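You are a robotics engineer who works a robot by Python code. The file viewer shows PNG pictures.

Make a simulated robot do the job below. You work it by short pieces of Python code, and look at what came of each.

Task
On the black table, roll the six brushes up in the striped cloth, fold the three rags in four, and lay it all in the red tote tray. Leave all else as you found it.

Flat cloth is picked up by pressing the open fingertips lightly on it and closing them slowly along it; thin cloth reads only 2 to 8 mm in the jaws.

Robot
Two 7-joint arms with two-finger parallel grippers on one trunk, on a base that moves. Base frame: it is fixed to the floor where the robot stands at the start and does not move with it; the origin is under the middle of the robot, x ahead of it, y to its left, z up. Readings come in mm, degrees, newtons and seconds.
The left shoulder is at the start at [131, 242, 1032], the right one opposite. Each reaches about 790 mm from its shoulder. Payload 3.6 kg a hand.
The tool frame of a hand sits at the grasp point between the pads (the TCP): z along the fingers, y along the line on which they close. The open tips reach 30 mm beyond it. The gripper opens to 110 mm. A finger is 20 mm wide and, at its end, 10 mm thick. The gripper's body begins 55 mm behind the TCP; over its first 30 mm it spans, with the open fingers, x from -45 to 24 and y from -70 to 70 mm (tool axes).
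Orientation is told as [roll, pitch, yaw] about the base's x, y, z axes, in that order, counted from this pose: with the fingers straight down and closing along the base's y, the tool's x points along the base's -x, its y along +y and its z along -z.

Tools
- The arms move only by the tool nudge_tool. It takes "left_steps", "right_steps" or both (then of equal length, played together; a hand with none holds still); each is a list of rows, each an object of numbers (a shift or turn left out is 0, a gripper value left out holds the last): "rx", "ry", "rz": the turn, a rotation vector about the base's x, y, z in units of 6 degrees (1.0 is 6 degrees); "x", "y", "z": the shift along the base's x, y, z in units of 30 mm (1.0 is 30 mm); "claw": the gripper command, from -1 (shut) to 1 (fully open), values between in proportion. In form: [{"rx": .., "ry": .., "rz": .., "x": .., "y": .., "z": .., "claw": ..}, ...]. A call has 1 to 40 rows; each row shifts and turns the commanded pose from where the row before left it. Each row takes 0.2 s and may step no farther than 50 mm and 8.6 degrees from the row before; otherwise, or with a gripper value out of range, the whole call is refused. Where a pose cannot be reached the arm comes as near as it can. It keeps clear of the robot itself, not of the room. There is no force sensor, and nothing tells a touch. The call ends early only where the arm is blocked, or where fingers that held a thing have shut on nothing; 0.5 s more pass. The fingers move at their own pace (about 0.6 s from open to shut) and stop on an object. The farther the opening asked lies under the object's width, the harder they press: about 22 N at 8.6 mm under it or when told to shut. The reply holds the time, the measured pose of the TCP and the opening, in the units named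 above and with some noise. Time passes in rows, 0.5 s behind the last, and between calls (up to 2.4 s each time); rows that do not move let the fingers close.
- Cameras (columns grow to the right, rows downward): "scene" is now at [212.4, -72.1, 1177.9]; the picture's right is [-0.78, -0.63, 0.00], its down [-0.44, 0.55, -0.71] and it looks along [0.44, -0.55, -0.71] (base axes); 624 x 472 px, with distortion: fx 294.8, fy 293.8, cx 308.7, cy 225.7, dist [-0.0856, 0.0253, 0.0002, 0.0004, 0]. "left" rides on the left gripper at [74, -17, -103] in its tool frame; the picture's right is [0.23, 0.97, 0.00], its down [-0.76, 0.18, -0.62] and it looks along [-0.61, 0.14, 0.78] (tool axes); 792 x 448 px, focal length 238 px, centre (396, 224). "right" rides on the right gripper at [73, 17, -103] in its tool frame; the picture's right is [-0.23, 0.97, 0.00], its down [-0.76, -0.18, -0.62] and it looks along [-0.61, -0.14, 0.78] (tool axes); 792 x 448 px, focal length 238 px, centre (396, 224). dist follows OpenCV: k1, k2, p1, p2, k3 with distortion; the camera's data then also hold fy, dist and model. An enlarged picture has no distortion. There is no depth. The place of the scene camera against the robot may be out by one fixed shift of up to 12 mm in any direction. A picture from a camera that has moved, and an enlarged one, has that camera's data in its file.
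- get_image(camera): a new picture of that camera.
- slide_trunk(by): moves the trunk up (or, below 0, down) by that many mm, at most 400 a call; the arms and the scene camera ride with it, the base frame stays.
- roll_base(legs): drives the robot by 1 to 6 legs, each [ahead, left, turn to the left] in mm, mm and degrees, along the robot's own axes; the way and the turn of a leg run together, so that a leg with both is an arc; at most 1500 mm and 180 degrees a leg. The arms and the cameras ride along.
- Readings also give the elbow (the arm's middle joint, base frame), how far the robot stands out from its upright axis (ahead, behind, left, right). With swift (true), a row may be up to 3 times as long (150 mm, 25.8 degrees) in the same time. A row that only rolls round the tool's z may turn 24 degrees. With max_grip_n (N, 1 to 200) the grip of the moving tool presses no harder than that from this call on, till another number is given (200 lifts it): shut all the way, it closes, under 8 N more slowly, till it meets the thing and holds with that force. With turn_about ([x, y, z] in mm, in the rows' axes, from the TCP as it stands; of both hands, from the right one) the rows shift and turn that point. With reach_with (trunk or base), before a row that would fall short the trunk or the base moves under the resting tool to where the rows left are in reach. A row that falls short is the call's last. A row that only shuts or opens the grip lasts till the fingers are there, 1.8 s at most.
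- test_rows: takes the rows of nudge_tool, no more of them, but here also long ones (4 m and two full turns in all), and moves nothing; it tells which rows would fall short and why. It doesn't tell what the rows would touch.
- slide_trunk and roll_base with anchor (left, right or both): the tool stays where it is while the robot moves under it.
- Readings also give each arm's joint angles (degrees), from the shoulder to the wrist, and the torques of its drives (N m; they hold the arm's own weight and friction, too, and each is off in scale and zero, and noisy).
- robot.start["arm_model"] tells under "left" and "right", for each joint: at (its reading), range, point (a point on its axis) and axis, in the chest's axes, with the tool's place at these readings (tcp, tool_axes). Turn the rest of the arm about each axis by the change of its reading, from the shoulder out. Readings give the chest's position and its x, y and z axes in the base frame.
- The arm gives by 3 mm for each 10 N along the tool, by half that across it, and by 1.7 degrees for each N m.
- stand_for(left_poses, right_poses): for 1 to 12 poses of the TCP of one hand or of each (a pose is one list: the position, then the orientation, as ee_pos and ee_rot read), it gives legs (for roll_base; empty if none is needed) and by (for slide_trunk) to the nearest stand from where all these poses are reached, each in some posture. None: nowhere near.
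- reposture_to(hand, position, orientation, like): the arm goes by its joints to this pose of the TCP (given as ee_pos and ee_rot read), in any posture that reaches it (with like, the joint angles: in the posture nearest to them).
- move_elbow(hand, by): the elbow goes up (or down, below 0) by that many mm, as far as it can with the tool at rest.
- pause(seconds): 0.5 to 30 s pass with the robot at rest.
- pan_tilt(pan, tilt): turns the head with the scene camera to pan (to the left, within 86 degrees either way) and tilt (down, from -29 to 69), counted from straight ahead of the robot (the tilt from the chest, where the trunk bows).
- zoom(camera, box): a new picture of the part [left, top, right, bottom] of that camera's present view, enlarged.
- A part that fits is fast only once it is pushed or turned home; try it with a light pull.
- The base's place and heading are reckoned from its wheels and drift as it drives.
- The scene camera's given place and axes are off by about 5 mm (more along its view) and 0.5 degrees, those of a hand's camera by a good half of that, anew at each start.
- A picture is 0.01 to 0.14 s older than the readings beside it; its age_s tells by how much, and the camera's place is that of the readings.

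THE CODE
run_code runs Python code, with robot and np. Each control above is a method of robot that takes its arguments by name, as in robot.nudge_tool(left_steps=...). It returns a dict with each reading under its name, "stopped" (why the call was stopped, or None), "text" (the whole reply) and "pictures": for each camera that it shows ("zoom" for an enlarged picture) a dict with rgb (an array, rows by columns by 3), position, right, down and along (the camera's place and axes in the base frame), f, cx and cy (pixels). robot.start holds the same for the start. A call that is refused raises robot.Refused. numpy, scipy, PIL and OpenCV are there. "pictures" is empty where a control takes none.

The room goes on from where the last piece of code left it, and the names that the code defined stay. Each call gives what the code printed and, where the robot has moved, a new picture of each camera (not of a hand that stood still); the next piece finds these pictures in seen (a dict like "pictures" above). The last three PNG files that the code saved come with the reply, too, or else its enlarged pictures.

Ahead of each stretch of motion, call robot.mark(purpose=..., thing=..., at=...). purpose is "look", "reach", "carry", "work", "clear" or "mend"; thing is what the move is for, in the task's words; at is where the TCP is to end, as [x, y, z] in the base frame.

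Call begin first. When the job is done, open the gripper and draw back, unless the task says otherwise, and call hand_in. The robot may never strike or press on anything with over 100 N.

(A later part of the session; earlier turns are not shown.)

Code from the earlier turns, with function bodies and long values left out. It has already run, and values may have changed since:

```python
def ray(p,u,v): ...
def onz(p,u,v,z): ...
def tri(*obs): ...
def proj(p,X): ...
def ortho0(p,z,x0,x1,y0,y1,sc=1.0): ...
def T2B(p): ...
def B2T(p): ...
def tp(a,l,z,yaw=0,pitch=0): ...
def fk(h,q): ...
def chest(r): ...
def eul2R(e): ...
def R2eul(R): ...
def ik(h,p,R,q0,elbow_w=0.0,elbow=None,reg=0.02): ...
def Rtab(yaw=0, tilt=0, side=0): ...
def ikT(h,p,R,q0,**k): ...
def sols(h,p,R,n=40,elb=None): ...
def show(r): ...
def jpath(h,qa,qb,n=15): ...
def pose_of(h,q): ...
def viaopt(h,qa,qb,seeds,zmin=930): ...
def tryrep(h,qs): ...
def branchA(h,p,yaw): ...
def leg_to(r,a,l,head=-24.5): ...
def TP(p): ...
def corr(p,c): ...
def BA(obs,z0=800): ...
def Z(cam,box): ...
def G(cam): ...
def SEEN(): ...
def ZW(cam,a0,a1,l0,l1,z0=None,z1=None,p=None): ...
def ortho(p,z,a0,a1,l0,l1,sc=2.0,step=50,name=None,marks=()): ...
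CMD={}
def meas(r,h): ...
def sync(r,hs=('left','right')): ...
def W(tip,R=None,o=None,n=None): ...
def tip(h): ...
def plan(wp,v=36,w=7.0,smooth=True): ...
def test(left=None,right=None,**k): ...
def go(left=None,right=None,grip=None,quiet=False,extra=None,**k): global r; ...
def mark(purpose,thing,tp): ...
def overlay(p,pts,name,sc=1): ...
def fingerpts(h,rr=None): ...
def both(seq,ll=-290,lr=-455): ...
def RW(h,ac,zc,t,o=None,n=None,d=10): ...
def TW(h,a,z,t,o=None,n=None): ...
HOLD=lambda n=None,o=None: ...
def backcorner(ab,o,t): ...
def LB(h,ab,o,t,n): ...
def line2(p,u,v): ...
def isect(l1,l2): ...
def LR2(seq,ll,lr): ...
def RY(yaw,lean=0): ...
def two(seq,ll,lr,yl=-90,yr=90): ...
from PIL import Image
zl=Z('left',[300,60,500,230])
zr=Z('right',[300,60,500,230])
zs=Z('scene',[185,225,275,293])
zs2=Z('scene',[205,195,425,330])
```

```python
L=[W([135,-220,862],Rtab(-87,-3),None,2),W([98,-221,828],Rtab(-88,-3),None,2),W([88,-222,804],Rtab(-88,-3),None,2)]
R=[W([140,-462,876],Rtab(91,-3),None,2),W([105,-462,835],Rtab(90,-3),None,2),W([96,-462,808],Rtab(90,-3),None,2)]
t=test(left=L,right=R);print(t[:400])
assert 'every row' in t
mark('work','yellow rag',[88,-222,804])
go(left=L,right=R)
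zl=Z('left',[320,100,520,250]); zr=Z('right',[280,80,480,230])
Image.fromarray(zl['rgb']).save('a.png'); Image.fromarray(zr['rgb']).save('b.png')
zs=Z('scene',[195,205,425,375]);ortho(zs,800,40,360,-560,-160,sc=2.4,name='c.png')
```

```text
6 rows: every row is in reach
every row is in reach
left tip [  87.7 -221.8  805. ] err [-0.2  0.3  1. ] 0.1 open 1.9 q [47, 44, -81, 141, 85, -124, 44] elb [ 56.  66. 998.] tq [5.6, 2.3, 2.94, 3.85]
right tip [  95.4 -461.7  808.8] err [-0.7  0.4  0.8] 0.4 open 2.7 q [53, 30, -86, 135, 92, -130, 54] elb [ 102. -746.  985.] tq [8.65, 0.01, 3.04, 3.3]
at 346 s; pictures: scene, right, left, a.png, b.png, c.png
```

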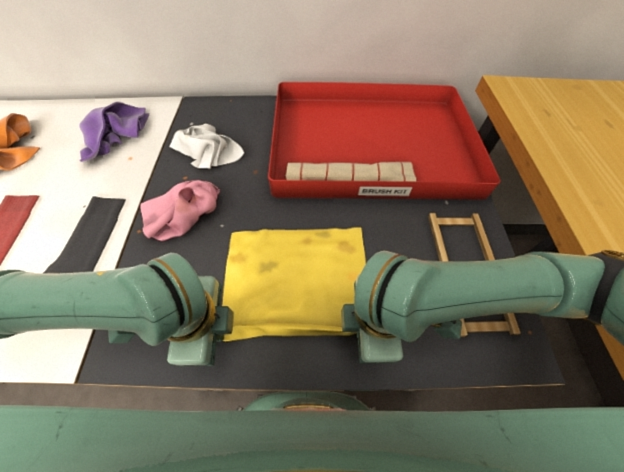

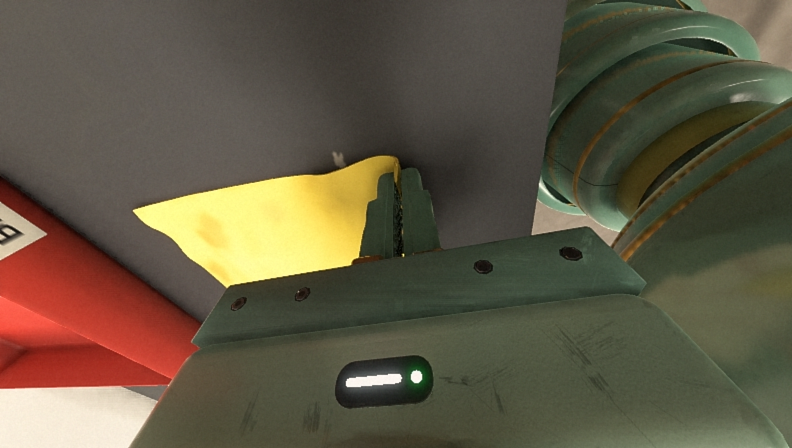

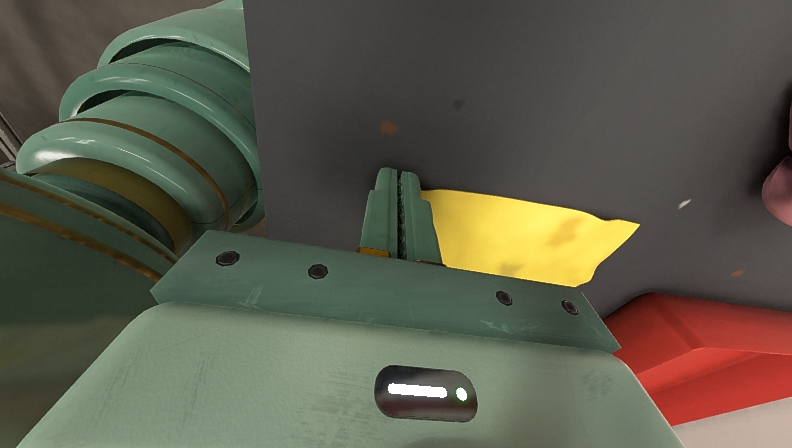

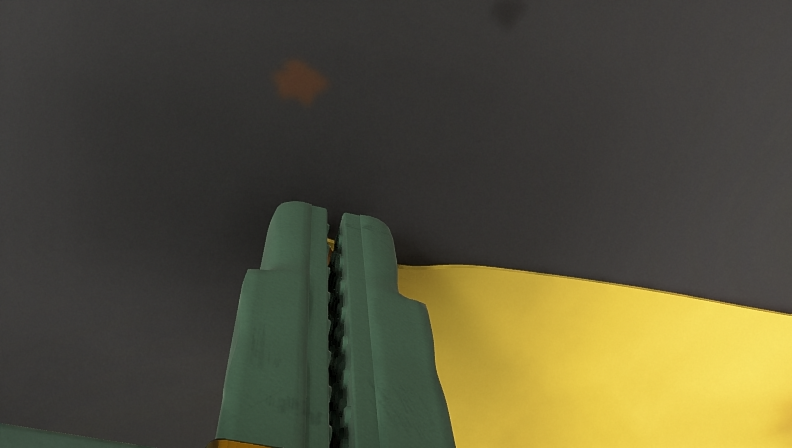

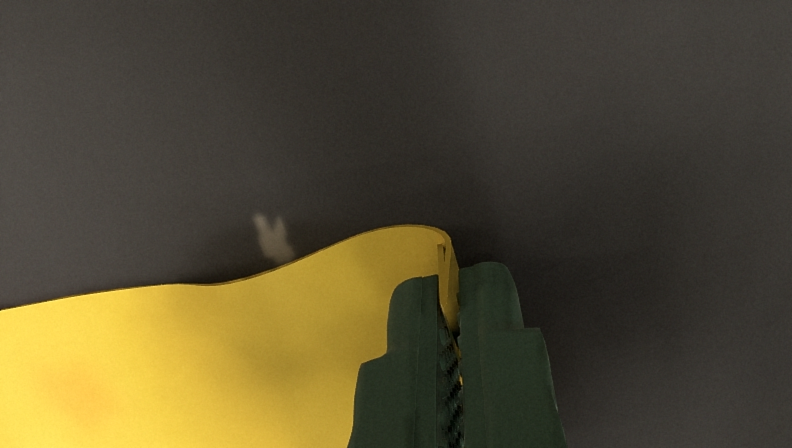

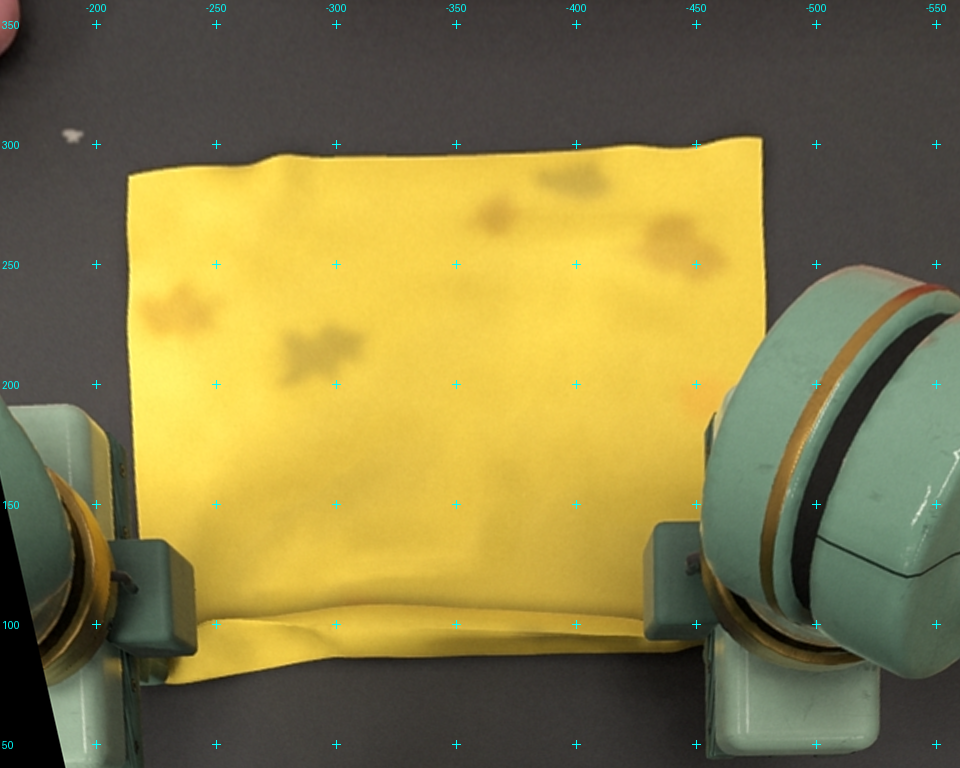

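```python
CMD['left'][2]=2; CMD['right'][2]=2.5
L=[W([86,-222,808],Rtab(-88,2),34,3),W([84,-226,850],Rtab(-88,8),None,2)]
R=[W([92,-462,812],Rtab(90,2),34,3),W([88,-460,853],Rtab(90,8),None,2)]
t=test(left=L,right=R);print(t[:400])
assert 'every row' in t
mark('clear','yellow rag',[84,-226,850])
go(left=L,right=R)
zl=Z('left',[300,80,500,230]); zr=Z('right',[300,70,500,220])
Image.fromarray(zl['rgb']).save('a.png'); Image.fromarray(zr['rgb']).save('b.png')
zs=Z('scene',[195,205,425,375]);ortho(zs,800,20,340,-560,-160,sc=2.4,name='c.png')
```

```text
5 rows: every row is in reach
every row is in reach
left tip [  83.8 -225.5  850.3] err [-0.2  0.6  0.3] 0.3 open 34.2 q [59, 43, -79, 140, 110, -124, 48] elb [  95.   62. 1033.] tq [8.51, 1.66, 4.94, 3.18]
right tip [  87.3 -459.1  853.1] err [-0.7  1.   0.1] 0.2 open 33.8 q [62, 30, -82, 134, 113, -128, 56] elb [ 133. -743. 1019.] tq [9.29, -0.1, 3.93, 2.92]
at 348 s; pictures: scene, right, left, a.png, b.png, c.png
```

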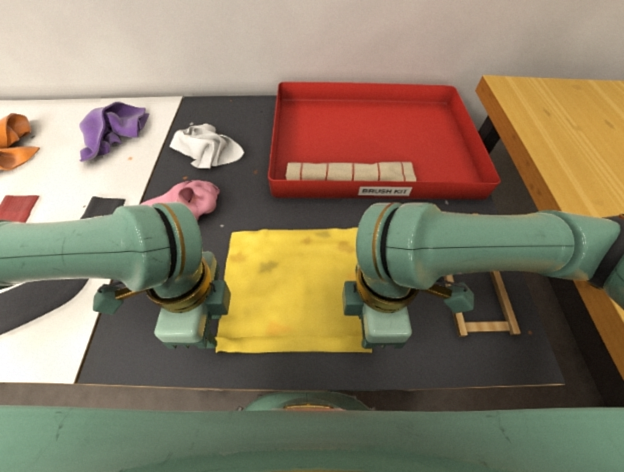

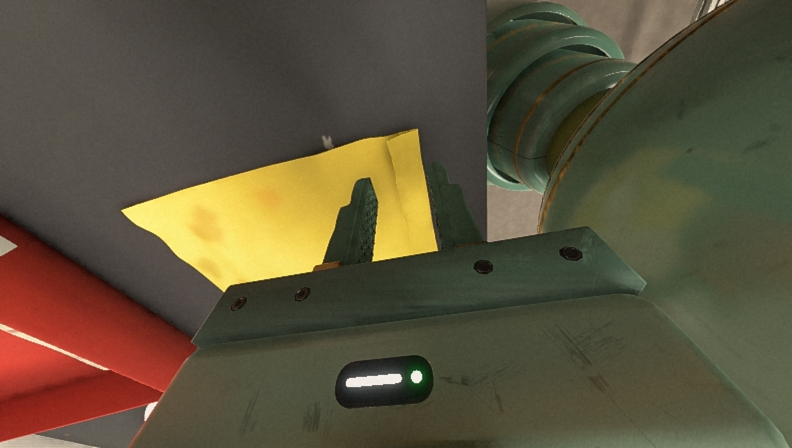

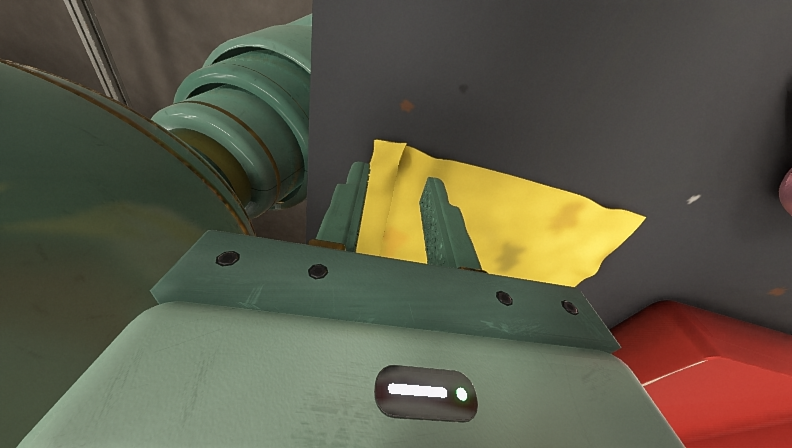

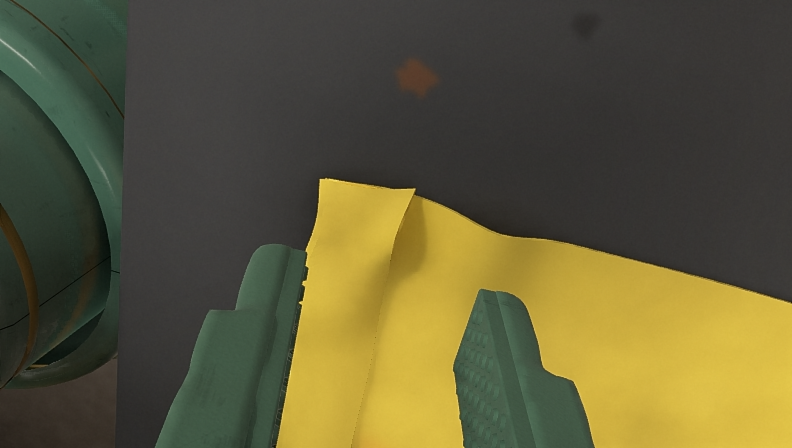

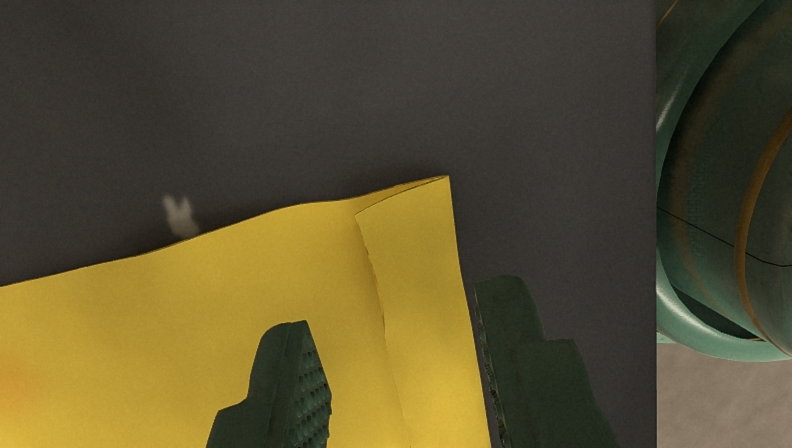

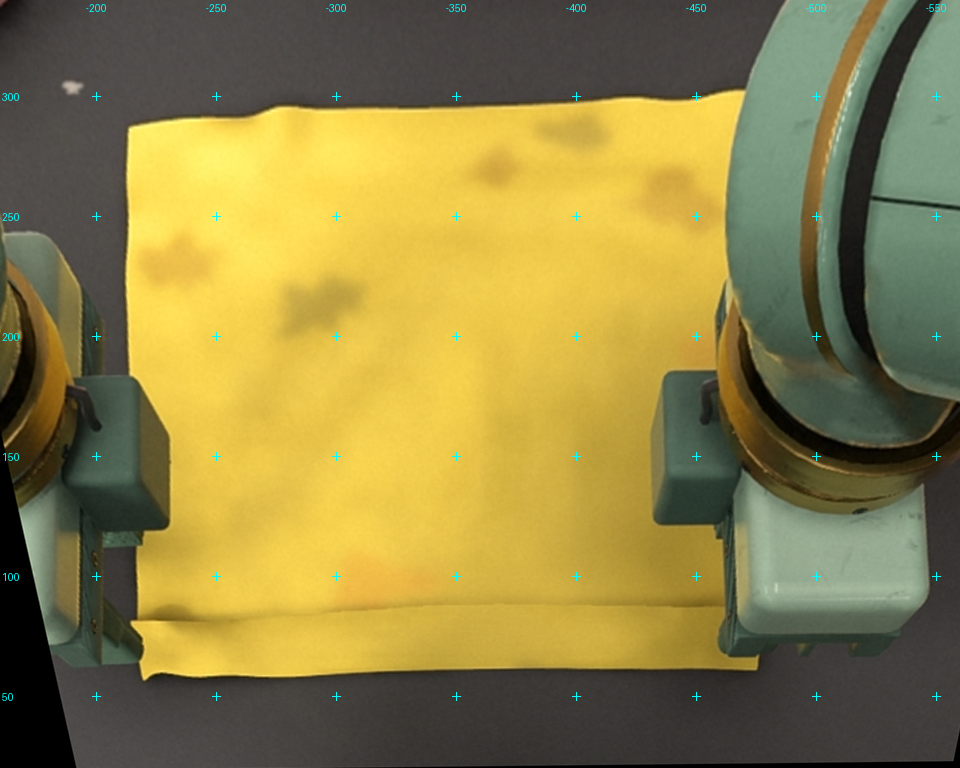

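```python
s1=Z('scene',[200,315,260,360]);Image.fromarray(s1['rgb']).save('a.png')
zl=Z('left',[360,125,440,195]); zr=Z('right',[365,115,445,185])
Image.fromarray(zl['rgb']).save('b.png'); Image.fromarray(zr['rgb']).save('c.png')
```

```text
at 348 s; pictures: a.png, b.png, c.png
```

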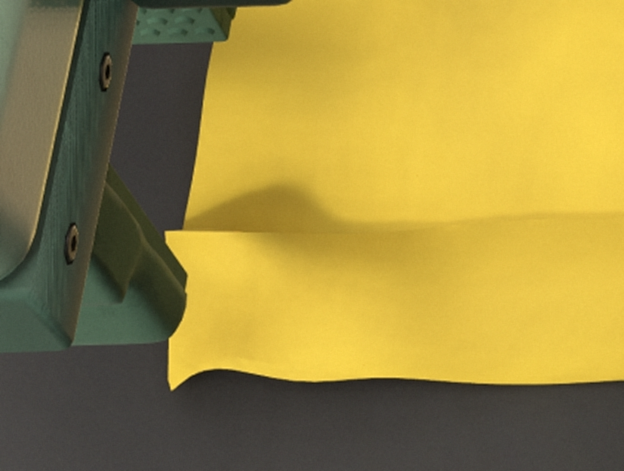

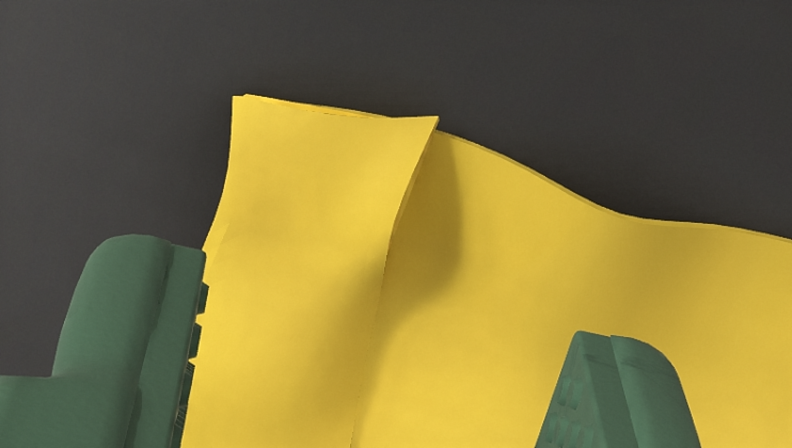

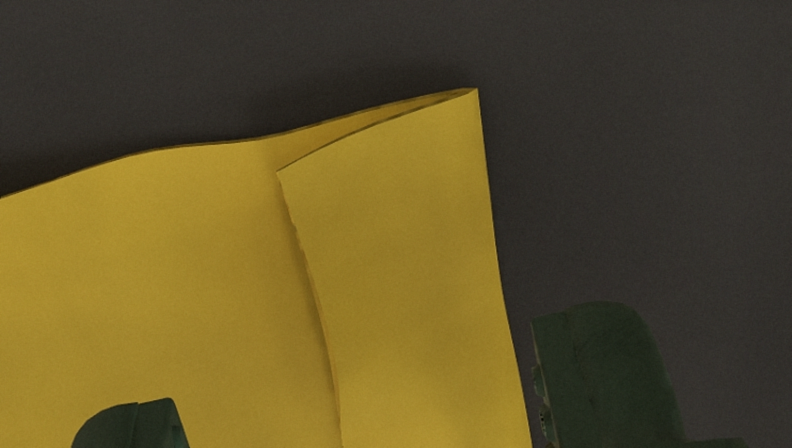

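```python
print('L tip',tri((s1,165,231),(zl,438,117)))
print('L bend',tri((s1,171,390),(zl,233,97)))
print('L tip in',onz(s1,330,232,803),onz(zl,382,300,803))
for z in (800,804,808,812): print(z,'R tip',onz(zr,277,172,z),'bend',onz(zr,478,89,z),'in',onz(zr,335,400,z))
s2=Z('scene',[330,315,390,360]);Image.fromarray(s2['rgb']).save('a.png')
```

```text
L tip (array([  82.2, -214.2,  798.3]), [0.8, 0.8])
L bend (array([  57.4, -219.7,  797.8]), [0.7, 0.7])
L tip in [  80.7 -243.1  803. ] [  82.8 -237.4  803. ]
800 R tip [  88.  -470.6  800. ] bend [  61.9 -473.5  800. ] in [  88.3 -438.9  800. ]
804 R tip [  88.1 -471.9  804. ] bend [  62.5 -474.7  804. ] in [  88.4 -440.9  804. ]
808 R tip [  88.2 -473.2  808. ] bend [  63.2 -476.   808. ] in [  88.4 -442.9  808. ]
812 R tip [  88.3 -474.5  812. ] bend [  63.8 -477.2  812. ] in [  88.5 -444.9  812. ]
at 348 s; pictures: a.png
```

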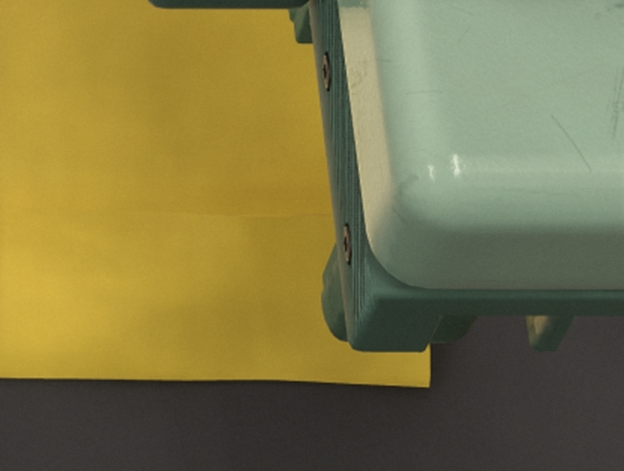

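```python
for t in (0,5,10):
    for a in (40,55,65):
        print(t,a,test(left=[W([a,-226,815],Rtab(-90,t))],right=[W([a+5,-461,818],Rtab(90,t))])[:400].replace('\n',' | '))
```

```text
2 rows: left hand would fall short: row 2 (row 2: joint 4 at its end (1 is at the shoulder); short by 30.0 mm and 4.0 degrees; the last pose is in reach with the trunk moved by 50.0 mm; with reach_with the robot looks for a place from which the rows are in reach)
right hand would fall short: row 2 (row 2: the arm would meet the robot's body; short by 11.0 mm and 2.0 degrees; the last pose is in reach with the trunk moved by 50.0 mm; with reach_with the robot looks for a place from which the rows are in reach)
0 40 left hand would fall short: row 2 (row 2: joint 4 at its end (1 is at the shoulder); short by 30.0 mm and 4.0 degrees; the last pose is in reach with the trunk moved by 50.0 mm; with reach_with the robot looks for a place from which the rows are in reach) | right hand would fall short: row 2 (row 2: the arm would meet the robot's body; short by 11.0 mm and 2.0 degrees; the last pose is in reach with
2 rows: left hand would fall short: row 2 (row 2: joint 4 at its end (1 is at the shoulder); short by 12.0 mm and 2.0 degrees; the last pose is in reach with the trunk moved by 50.0 mm; with reach_with the robot looks for a place from which the rows are in reach)
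0 55 left hand would fall short: row 2 (row 2: joint 4 at its end (1 is at the shoulder); short by 12.0 mm and 2.0 degrees; the last pose is in reach with the trunk moved by 50.0 mm; with reach_with the robot looks for a place from which the rows are in reach)
2 rows: every row is in reach
0 65 every row is in reach
2 rows: left hand would fall short: row 2 (row 2: joint 4 at its end (1 is at the shoulder); short by 10.0 mm and 1.0 degrees; the last pose is in reach with the trunk moved by 50.0 mm; with reach_with the robot looks for a place from which the rows are in reach)
5 40 left hand would fall short: row 2 (row 2: joint 4 at its end (1 is at the shoulder); short by 10.0 mm and 1.0 degrees; the last pose is in reach with the trunk moved by 50.0 mm; with reach_with the robot looks for a place from which the rows are in reach)
2 rows: every row is in reach
5 55 every row is in reach
2 rows: every row is in reach
5 65 every row is in reach
2 rows: every row is in reach
10 40 every row is in reach
2 rows: every row is in reach
10 55 every row is in reach
2 rows: every row is in reach
10 65 every row is in reach
at 348 s; pictures: scene
```

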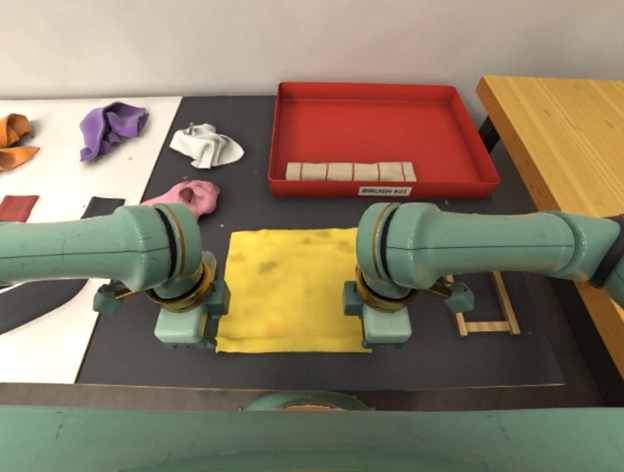

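```python
def FF(af,l,zf,o,yaw,t,n=None):
    "waypoint by the pad edge of the far finger"
    s,c=np.sin(np.radians(t)),np.cos(np.radians(t))
    return W([af-o/2*c,l,zf+o/2*s],Rtab(yaw,t),o,n)
seq=[(93,815,34,2),(91,800.7,34,2),(80,800.7,31,2),(75,806,28,2),(68,814,24,2)]
L=[FF(a,-226,z,o,-90,8,n) for a,z,o,n in seq]
R=[FF(a+6,-462,z+3.6,o,90,8,n) for a,z,o,n in seq]
t=test(left=L,right=R);print(t[:400])
assert 'every row' in t
mark('reach','yellow rag',[56,-226,815])
go(left=L,right=R)
zl=Z('left',[330,110,470,220]); zr=Z('right',[330,100,470,210])
Image.fromarray(zl['rgb']).save('a.png'); Image.fromarray(zr['rgb']).save('b.png')
zs=Z('scene',[195,280,395,375]);Image.fromarray(zs['rgb']).save('c.png')
```

```text
10 rows: every row is in reach
every row is in reach
left tip [  56.2 -225.7  815.4] err [-0.   0.2 -0.3] 0.3 open 25.5 q [50, 43, -81, 141, 100, -124, 46] elb [  70.   61. 1004.] tq [7.49, 1.38, 4.05, 4.04]
right tip [  61.6 -461.6  819.1] err [-0.5  0.5 -0.2] 0.3 open 23.6 q [55, 30, -85, 135, 104, -127, 55] elb [ 110. -746.  993.] tq [8.91, -0.17, 3.39, 3.82]
at 350 s; pictures: scene, right, left, a.png, b.png, c.png
```

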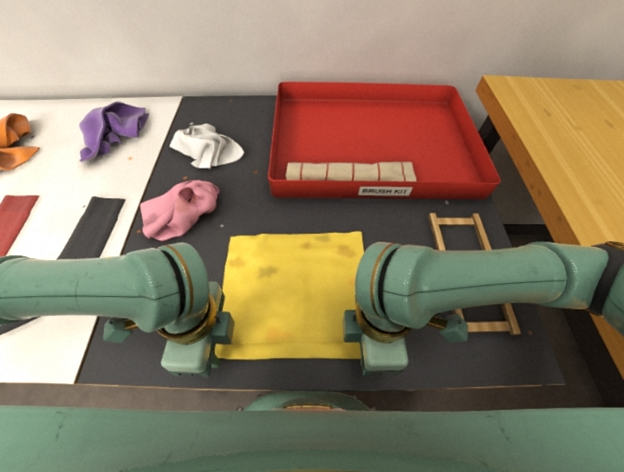

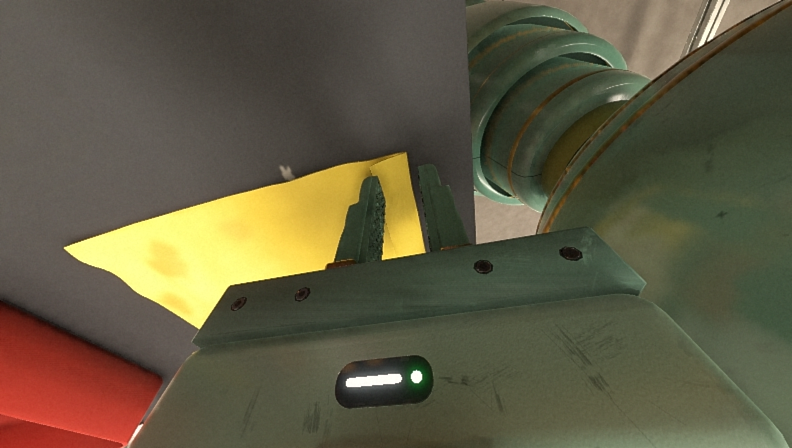

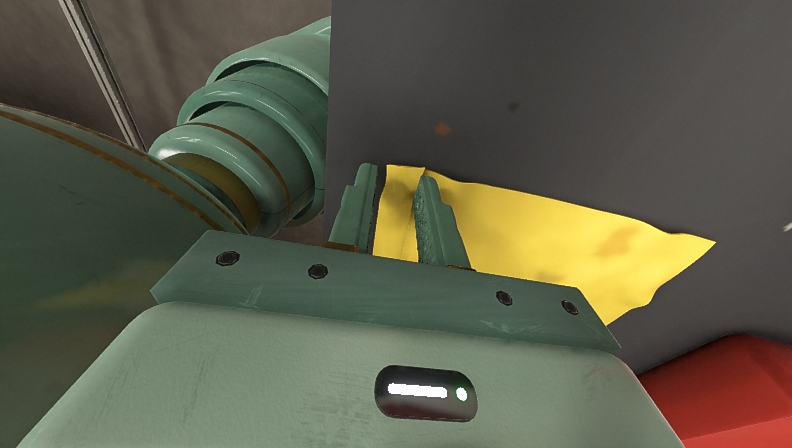

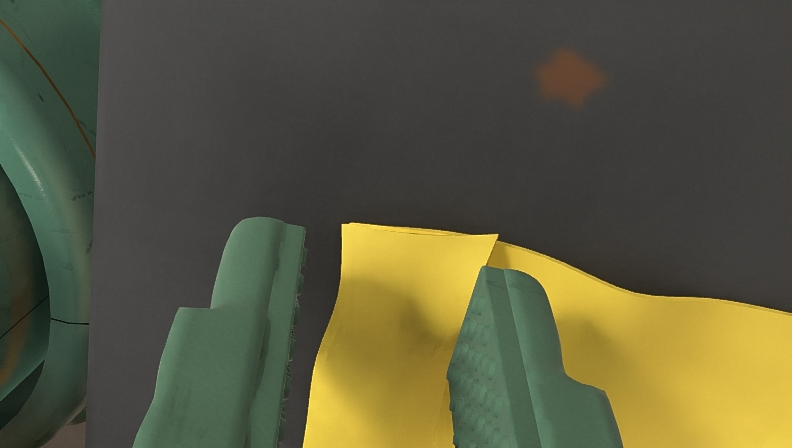

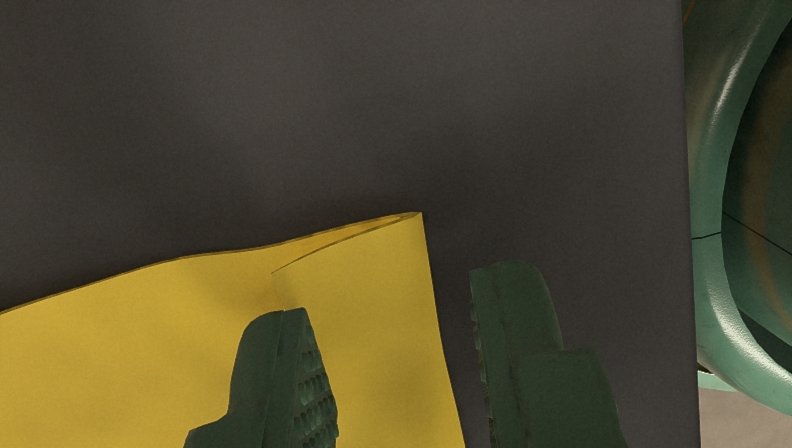

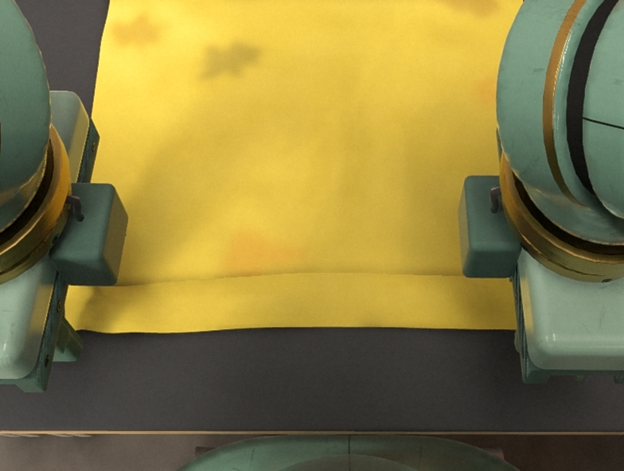

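```python
for z in (800,803):
    print(z,'L tip',onz(zl,497,235,z),'bend',onz(zl,342,224,z),onz(zl,318,350,z),'in',onz(zl,445,420,z))
    print(z,'R tip',onz(zr,272,273,z),'bend',onz(zr,421,212,z),onz(zr,445,350,z))
print(onz(zs,110,286,803),onz(zs,460,275,803),onz(zs,110,333,800),onz(zs,500,330,800))
```

```text
800 L tip [  72.1 -214.6  800. ] bend [  47.3 -219.8  800. ] [  47.9 -244.4  800. ] in [  73.5 -251.9  800. ]
800 R tip [  78.6 -471.   800. ] bend [  52.2 -473.9  800. ] [  53.3 -448.   800. ]
803 L tip [  71.8 -213.4  803. ] bend [  47.5 -218.5  803. ] [  48.1 -242.5  803. ] in [  73.2 -249.9  803. ]
803 R tip [  78.4 -472.2  803. ] bend [  52.5 -475.1  803. ] [  53.6 -449.7  803. ]
[  69.7 -240.9  803. ] [  77.4 -428.3  803. ] [  47.2 -243.8  800. ] [  50.9 -448.2  800. ]
at 350 s; pictures: none, as the robot has not moved
```

```python
mark('work','yellow rag',[58,-227,800])
s1_=[(86,816,5,6,3),(89,797.5,5,6,2)]
s2_=[(89,797.5,30,4.5,4),(89,797.5,60,3.2,5)]
mk=lambda seq:dict(left=[FF(a,-227,z,o,-90,t,n) for a,z,o,t,n in seq],right=[FF(a+7,-461,z+3.5,o,90,t,n) for a,z,o,t,n in seq])
t=test(**mk(s1_+s2_));print(t[:400])
assert 'every row' in t
go(**mk(s1_)); go(**mk(s2_),smooth=False)
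zl=Z('left',[310,110,490,230]); zr=Z('right',[310,100,490,220])
Image.fromarray(zl['rgb']).save('a.png'); Image.fromarray(zr['rgb']).save('b.png')
zs=Z('scene',[195,290,395,395]);Image.fromarray(zs['rgb']).save('c.png')
```

```text
14 rows: every row is in reach
every row is in reach
left tip [  86.7 -226.4  800.5] err [0.  0.6 2.8] 0.5 open 4.6 q [48, 42, -78, 135, 96, -123, 39] elb [ 65.  58. 997.] tq [6.14, 2.0, 2.66, 2.75]
right tip [  92.3 -460.   803.5] err [-1.2  1.1  2.2] 0.2 open 5.3 q [53, 30, -82, 129, 100, -126, 48] elb [ 103. -747.  986.] tq [8.3, 0.28, 2.9, 2.4]
left tip [  60.7 -227.1  800.9] err [ 1.2 -0.1  1.8] 0.8 open 57.8 q [45, 43, -81, 141, 90, -125, 45] elb [ 54.  61. 991.] tq [4.74, 1.72, 2.18, 3.44]
right tip [  67.1 -459.6  803.8] err [0.7 1.4 1.2] 0.7 open 60.0 q [51, 30, -85, 135, 95, -129, 55] elb [  94. -745.  977.] tq [6.54, 0.78, 1.74, 3.32]
at 355 s; pictures: scene, right, left, a.png, b.png, c.png
```

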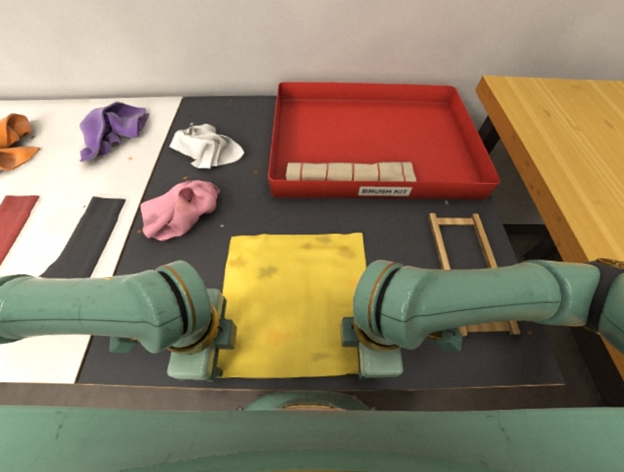

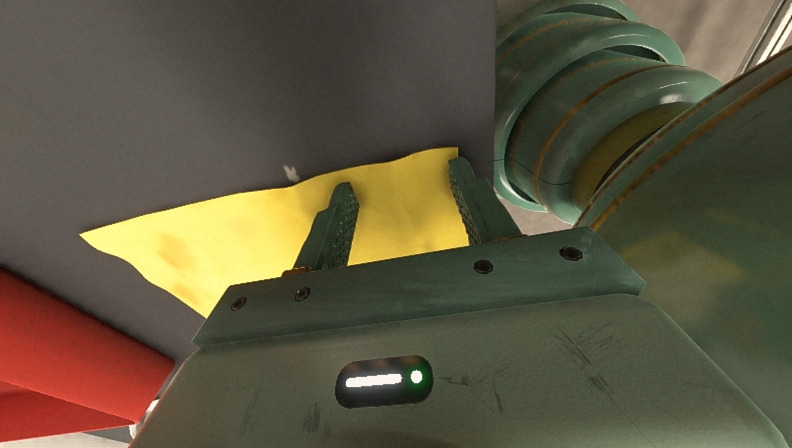

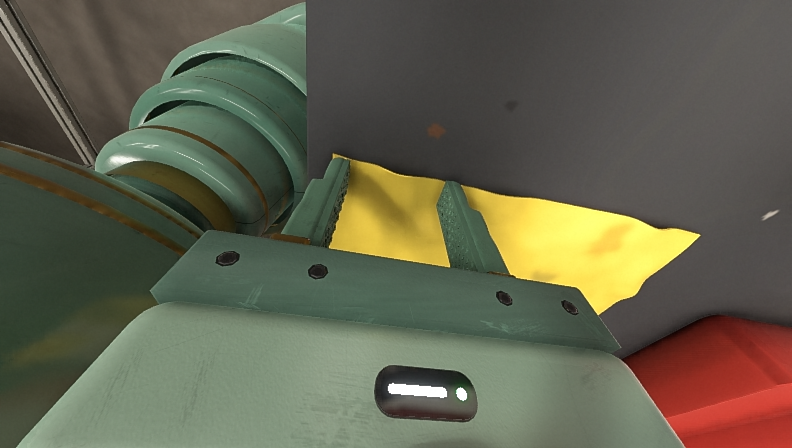

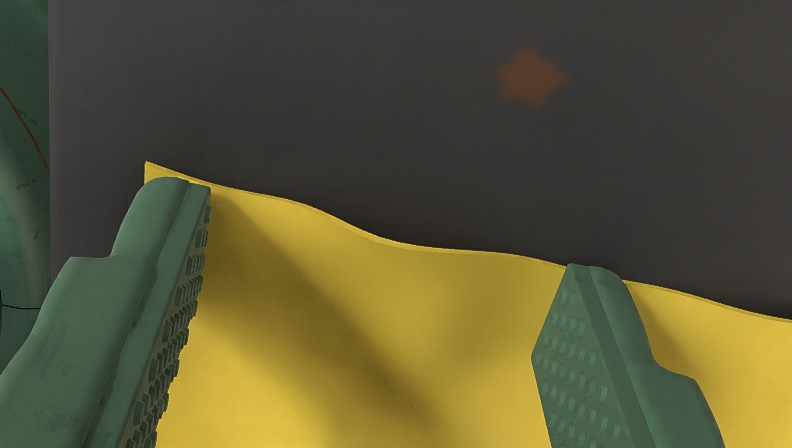

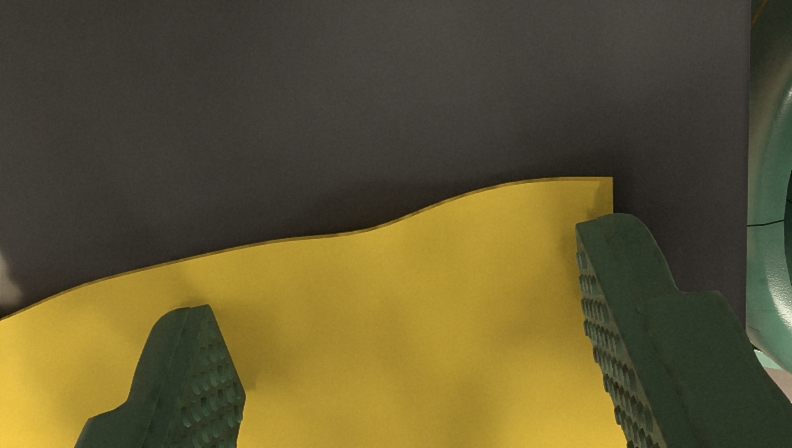

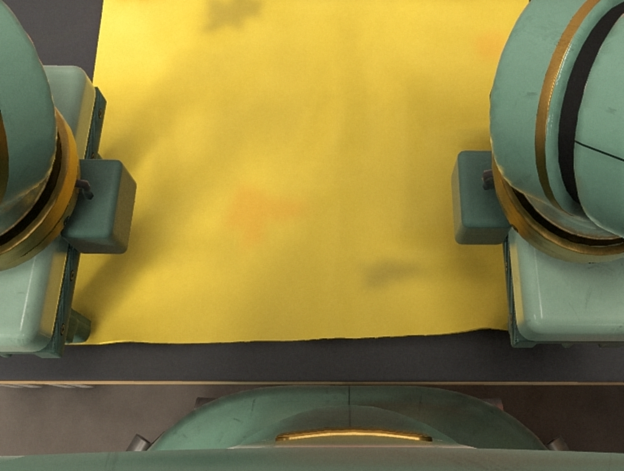

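```python
CMD['left'][2]=58
L=[W([58,-227,812],Rtab(-90,6),None,1),W([42,-227,830],Rtab(-90,11),40,2)]
R=[W([64,-461,815],Rtab(90,6),None,1),W([48,-461,833],Rtab(90,11),40,2)]
t=test(left=L,right=R);print(t[:400])
assert 'every row' in t
mark('reach','yellow rag',[42,-227,830])
go(left=L,right=R)
zl=Z('left',[310,100,490,220]); zr=Z('right',[310,90,490,210])
Image.fromarray(zl['rgb']).save('a.png'); Image.fromarray(zr['rgb']).save('b.png')
zs=Z('scene',[185,215,405,395]);ortho(zs,799,0,320,-560,-160,sc=2.4,name='c.png')
```

```text
3 rows: every row is in reach
every row is in reach
left tip [  41.1 -227.2  828.8] err [-1.  -0.  -1.1] 0.3 open 39.5 q [52, 43, -81, 142, 104, -124, 48] elb [  75.   60. 1009.] tq [6.8, 1.58, 4.04, 3.94]
right tip [  47.4 -460.1  831.4] err [-0.7  1.  -1.5] 0.2 open 39.5 q [56, 30, -85, 136, 108, -127, 58] elb [ 115. -743.  997.] tq [8.45, 0.61, 3.64, 3.68]
at 356 s; pictures: scene, right, left, a.png, b.png, c.png
```

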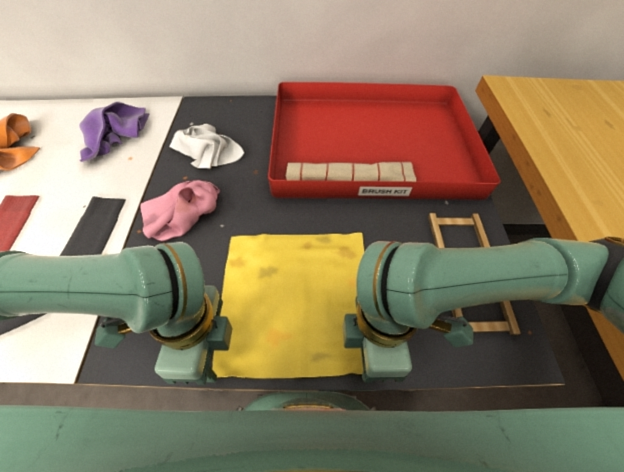

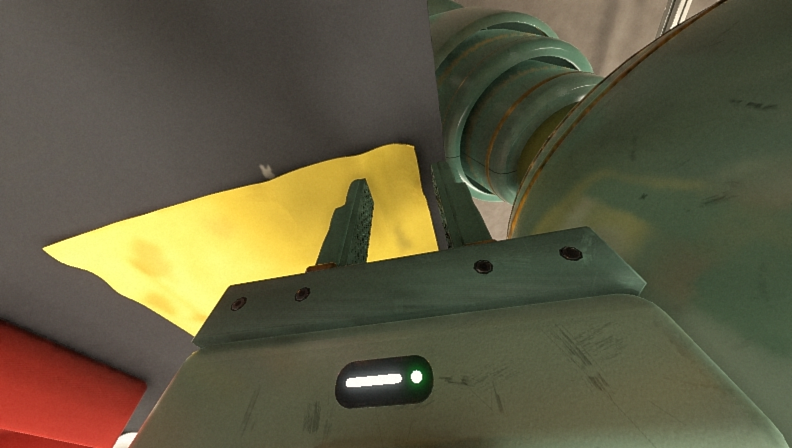

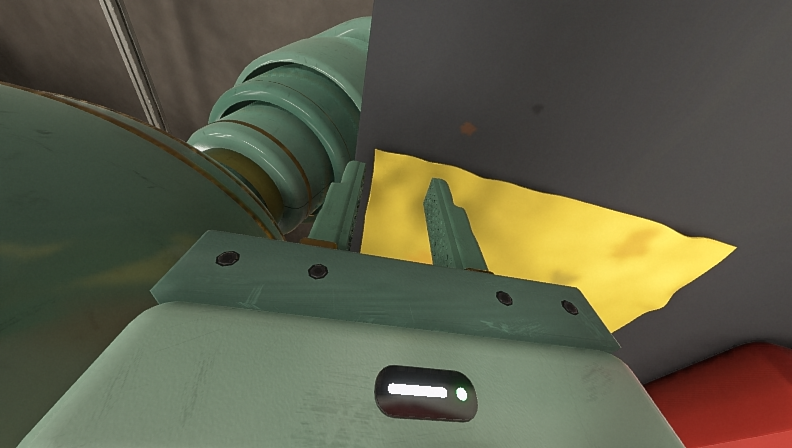

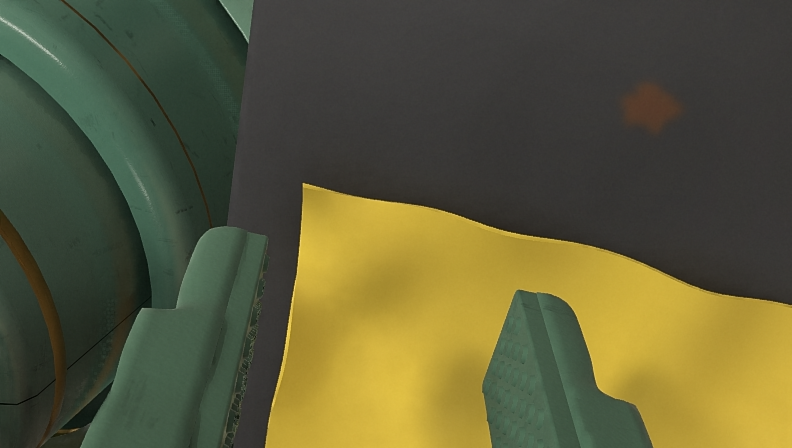

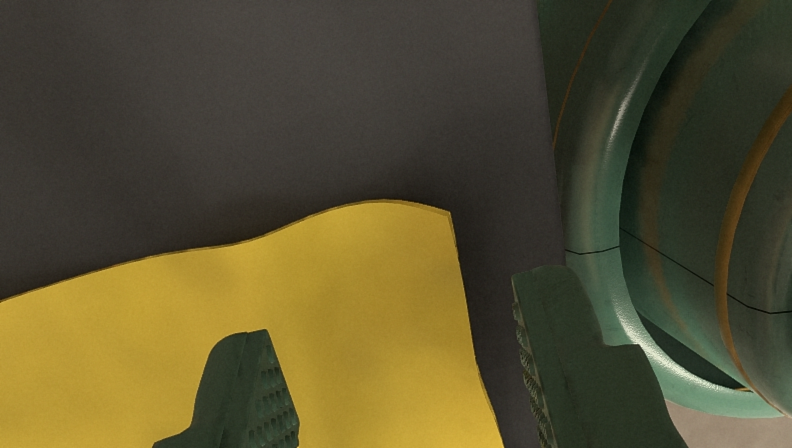

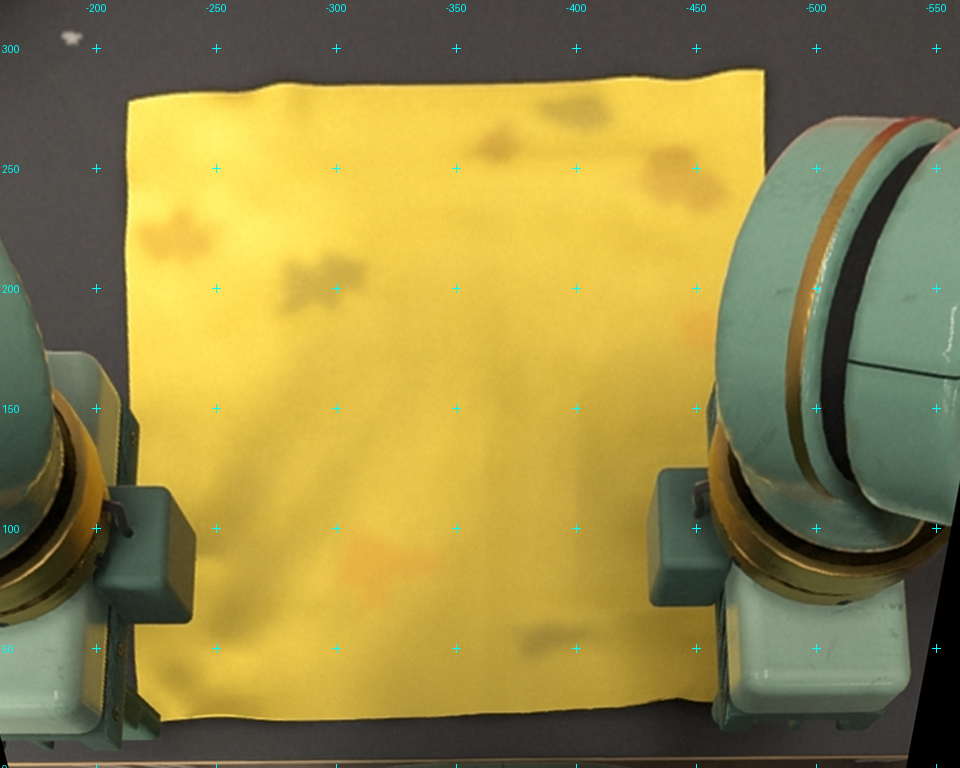

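```python
mark('reach','yellow rag',[42,-227,830])
r=robot.roll_base(legs=[[-60,0,0]],anchor='both');print(r['stopped']);sync(r);show(r)
zl=Z('left',[310,100,490,220]); zr=Z('right',[310,90,490,210])
Image.fromarray(zl['rgb']).save('a.png'); Image.fromarray(zr['rgb']).save('b.png')
zs=Z('scene',[185,195,405,375]);ortho(zs,799,0,320,-560,-160,sc=2.4,name='c.png')
```

```text
None
t 358.2 stopped None
  left T [  47.  -226.7  858. ] tip [  41.3 -226.8  828.5] eul [-10.8  -0.2 -90. ] open 39.5 q [54, 42, -75, 133, 110, -124, 39] elb [  27.   56. 1017.]
  right T [  53.1 -459.9  860.8] tip [  47.4 -459.9  831.3] eul [10.9  0.  90. ] open 39.5 q [58, 30, -78, 127, 112, -127, 47] elb [  61. -745. 1005.]
  base [-230.9 -373.2] -24.1 chest [-177.8 -372.3 1188.4]
at 358 s; pictures: scene, a.png, b.png, c.png
```

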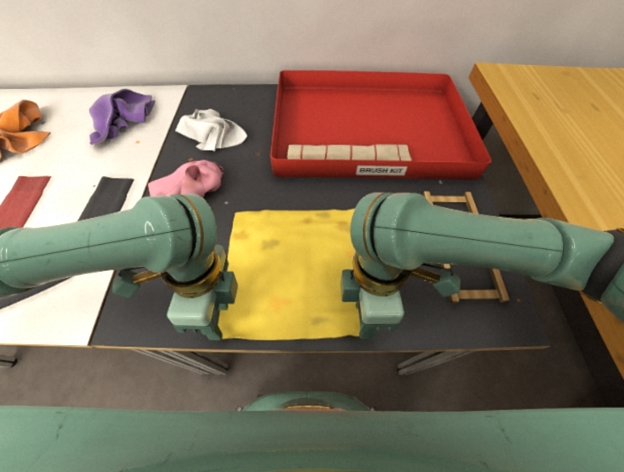

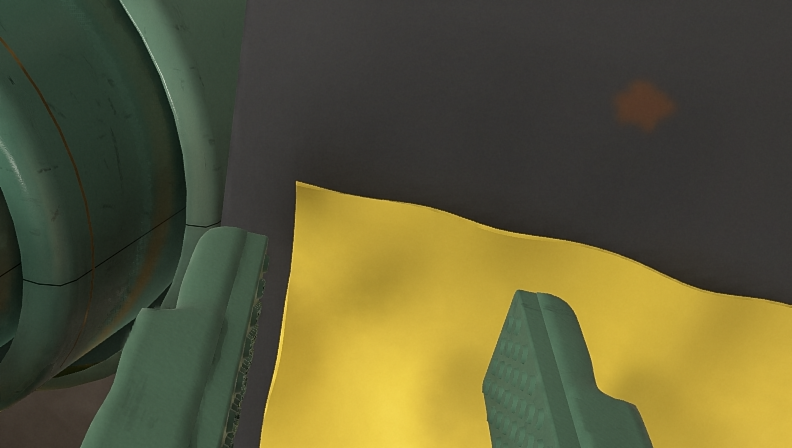

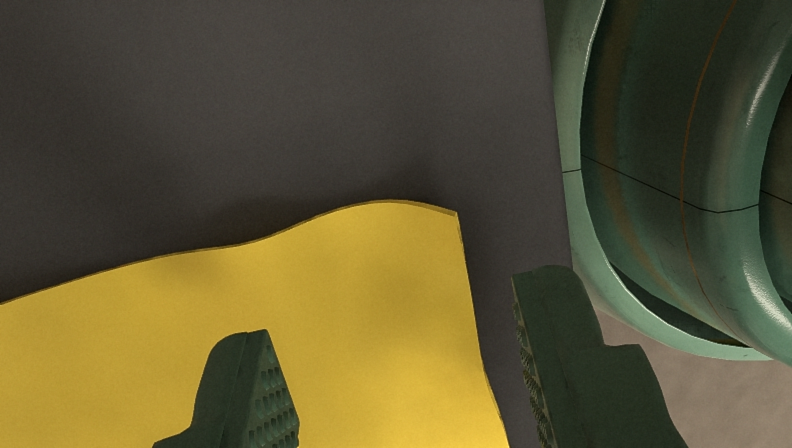

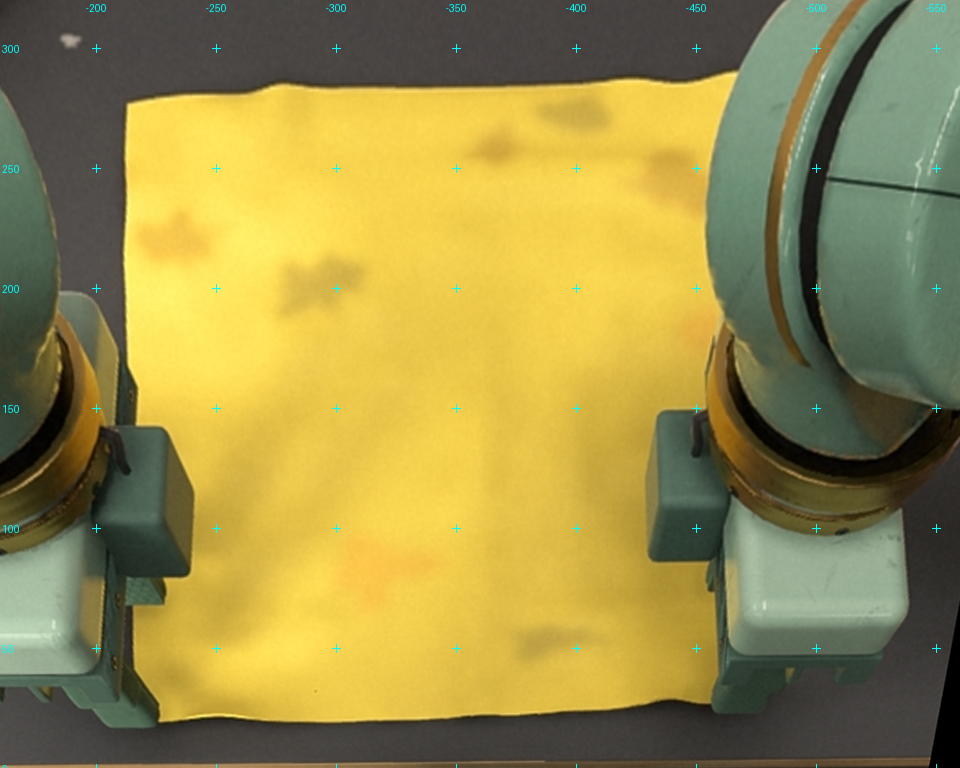

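```python
print(onz(zl,296,182,800),onz(zl,280,350,800),onz(zr,457,212,800),onz(zr,480,360,800))
mk=lambda seq:dict(left=[FF(a,-228,z,o,-88,t,n) for a,z,o,t,n in seq],right=[FF(a+8.5,-462,z+3.5,o,92,t,n) for a,z,o,t,n in seq])
s1_=[(35,813,25,-2,3),(35,798,25,-2,2)]
s2_=[(35,798,0,-2,7),(35,798,0,-2,2)]
t=test(**mk(s1_+s2_));print(t[:400])
assert 'every row' in t
mark('reach','yellow rag',[30,-228,798])
go(**mk(s1_)); go(**mk(s2_),smooth=False)
zl=Z('left',[350,130,450,210]); zr=Z('right',[350,130,450,210])
Image.fromarray(zl['rgb']).save('a.png'); Image.fromarray(zr['rgb']).save('b.png')
zs=Z('scene',[185,280,405,375]);Image.fromarray(zs['rgb']).save('c.png')
```

```text
[  18.  -218.5  800. ] [  20.8 -255.5  800. ] [  27.4 -468.7  800. ] [  28.5 -435.8  800. ]
14 rows: every row is in reach
every row is in reach
left tip [  22.1 -228.4  798.9] err [-0.4 -0.5  1.4] 0.2 open 25.1 q [46, 42, -81, 140, 86, -125, 46] elb [ -5.  58. 990.] tq [5.42, 2.49, 3.01, 3.52]
right tip [  30.2 -462.   801.9] err [-0.9  0.2  0.9] 0.3 open 24.7 q [51, 30, -85, 134, 91, -129, 51] elb [  36. -747.  980.] tq [7.76, 0.73, 3.2, 4.15]
left tip [  33.2 -228.5  799.5] err [-1.9 -0.6  1.5] 0.2 open 8.7 q [46, 42, -80, 139, 86, -124, 44] elb [ -2.  59. 992.] tq [6.55, 1.72, 3.79, 3.13]
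right tip [  42.2 -462.   802.5] err [-1.4  0.   1. ] 0.3 open 1.9 q [51, 31, -83, 133, 91, -129, 48] elb [  35. -748.  979.] tq [8.42, 0.66, 3.21, 3.93]
at 361 s; pictures: scene, right, left, a.png, b.png, c.png
```

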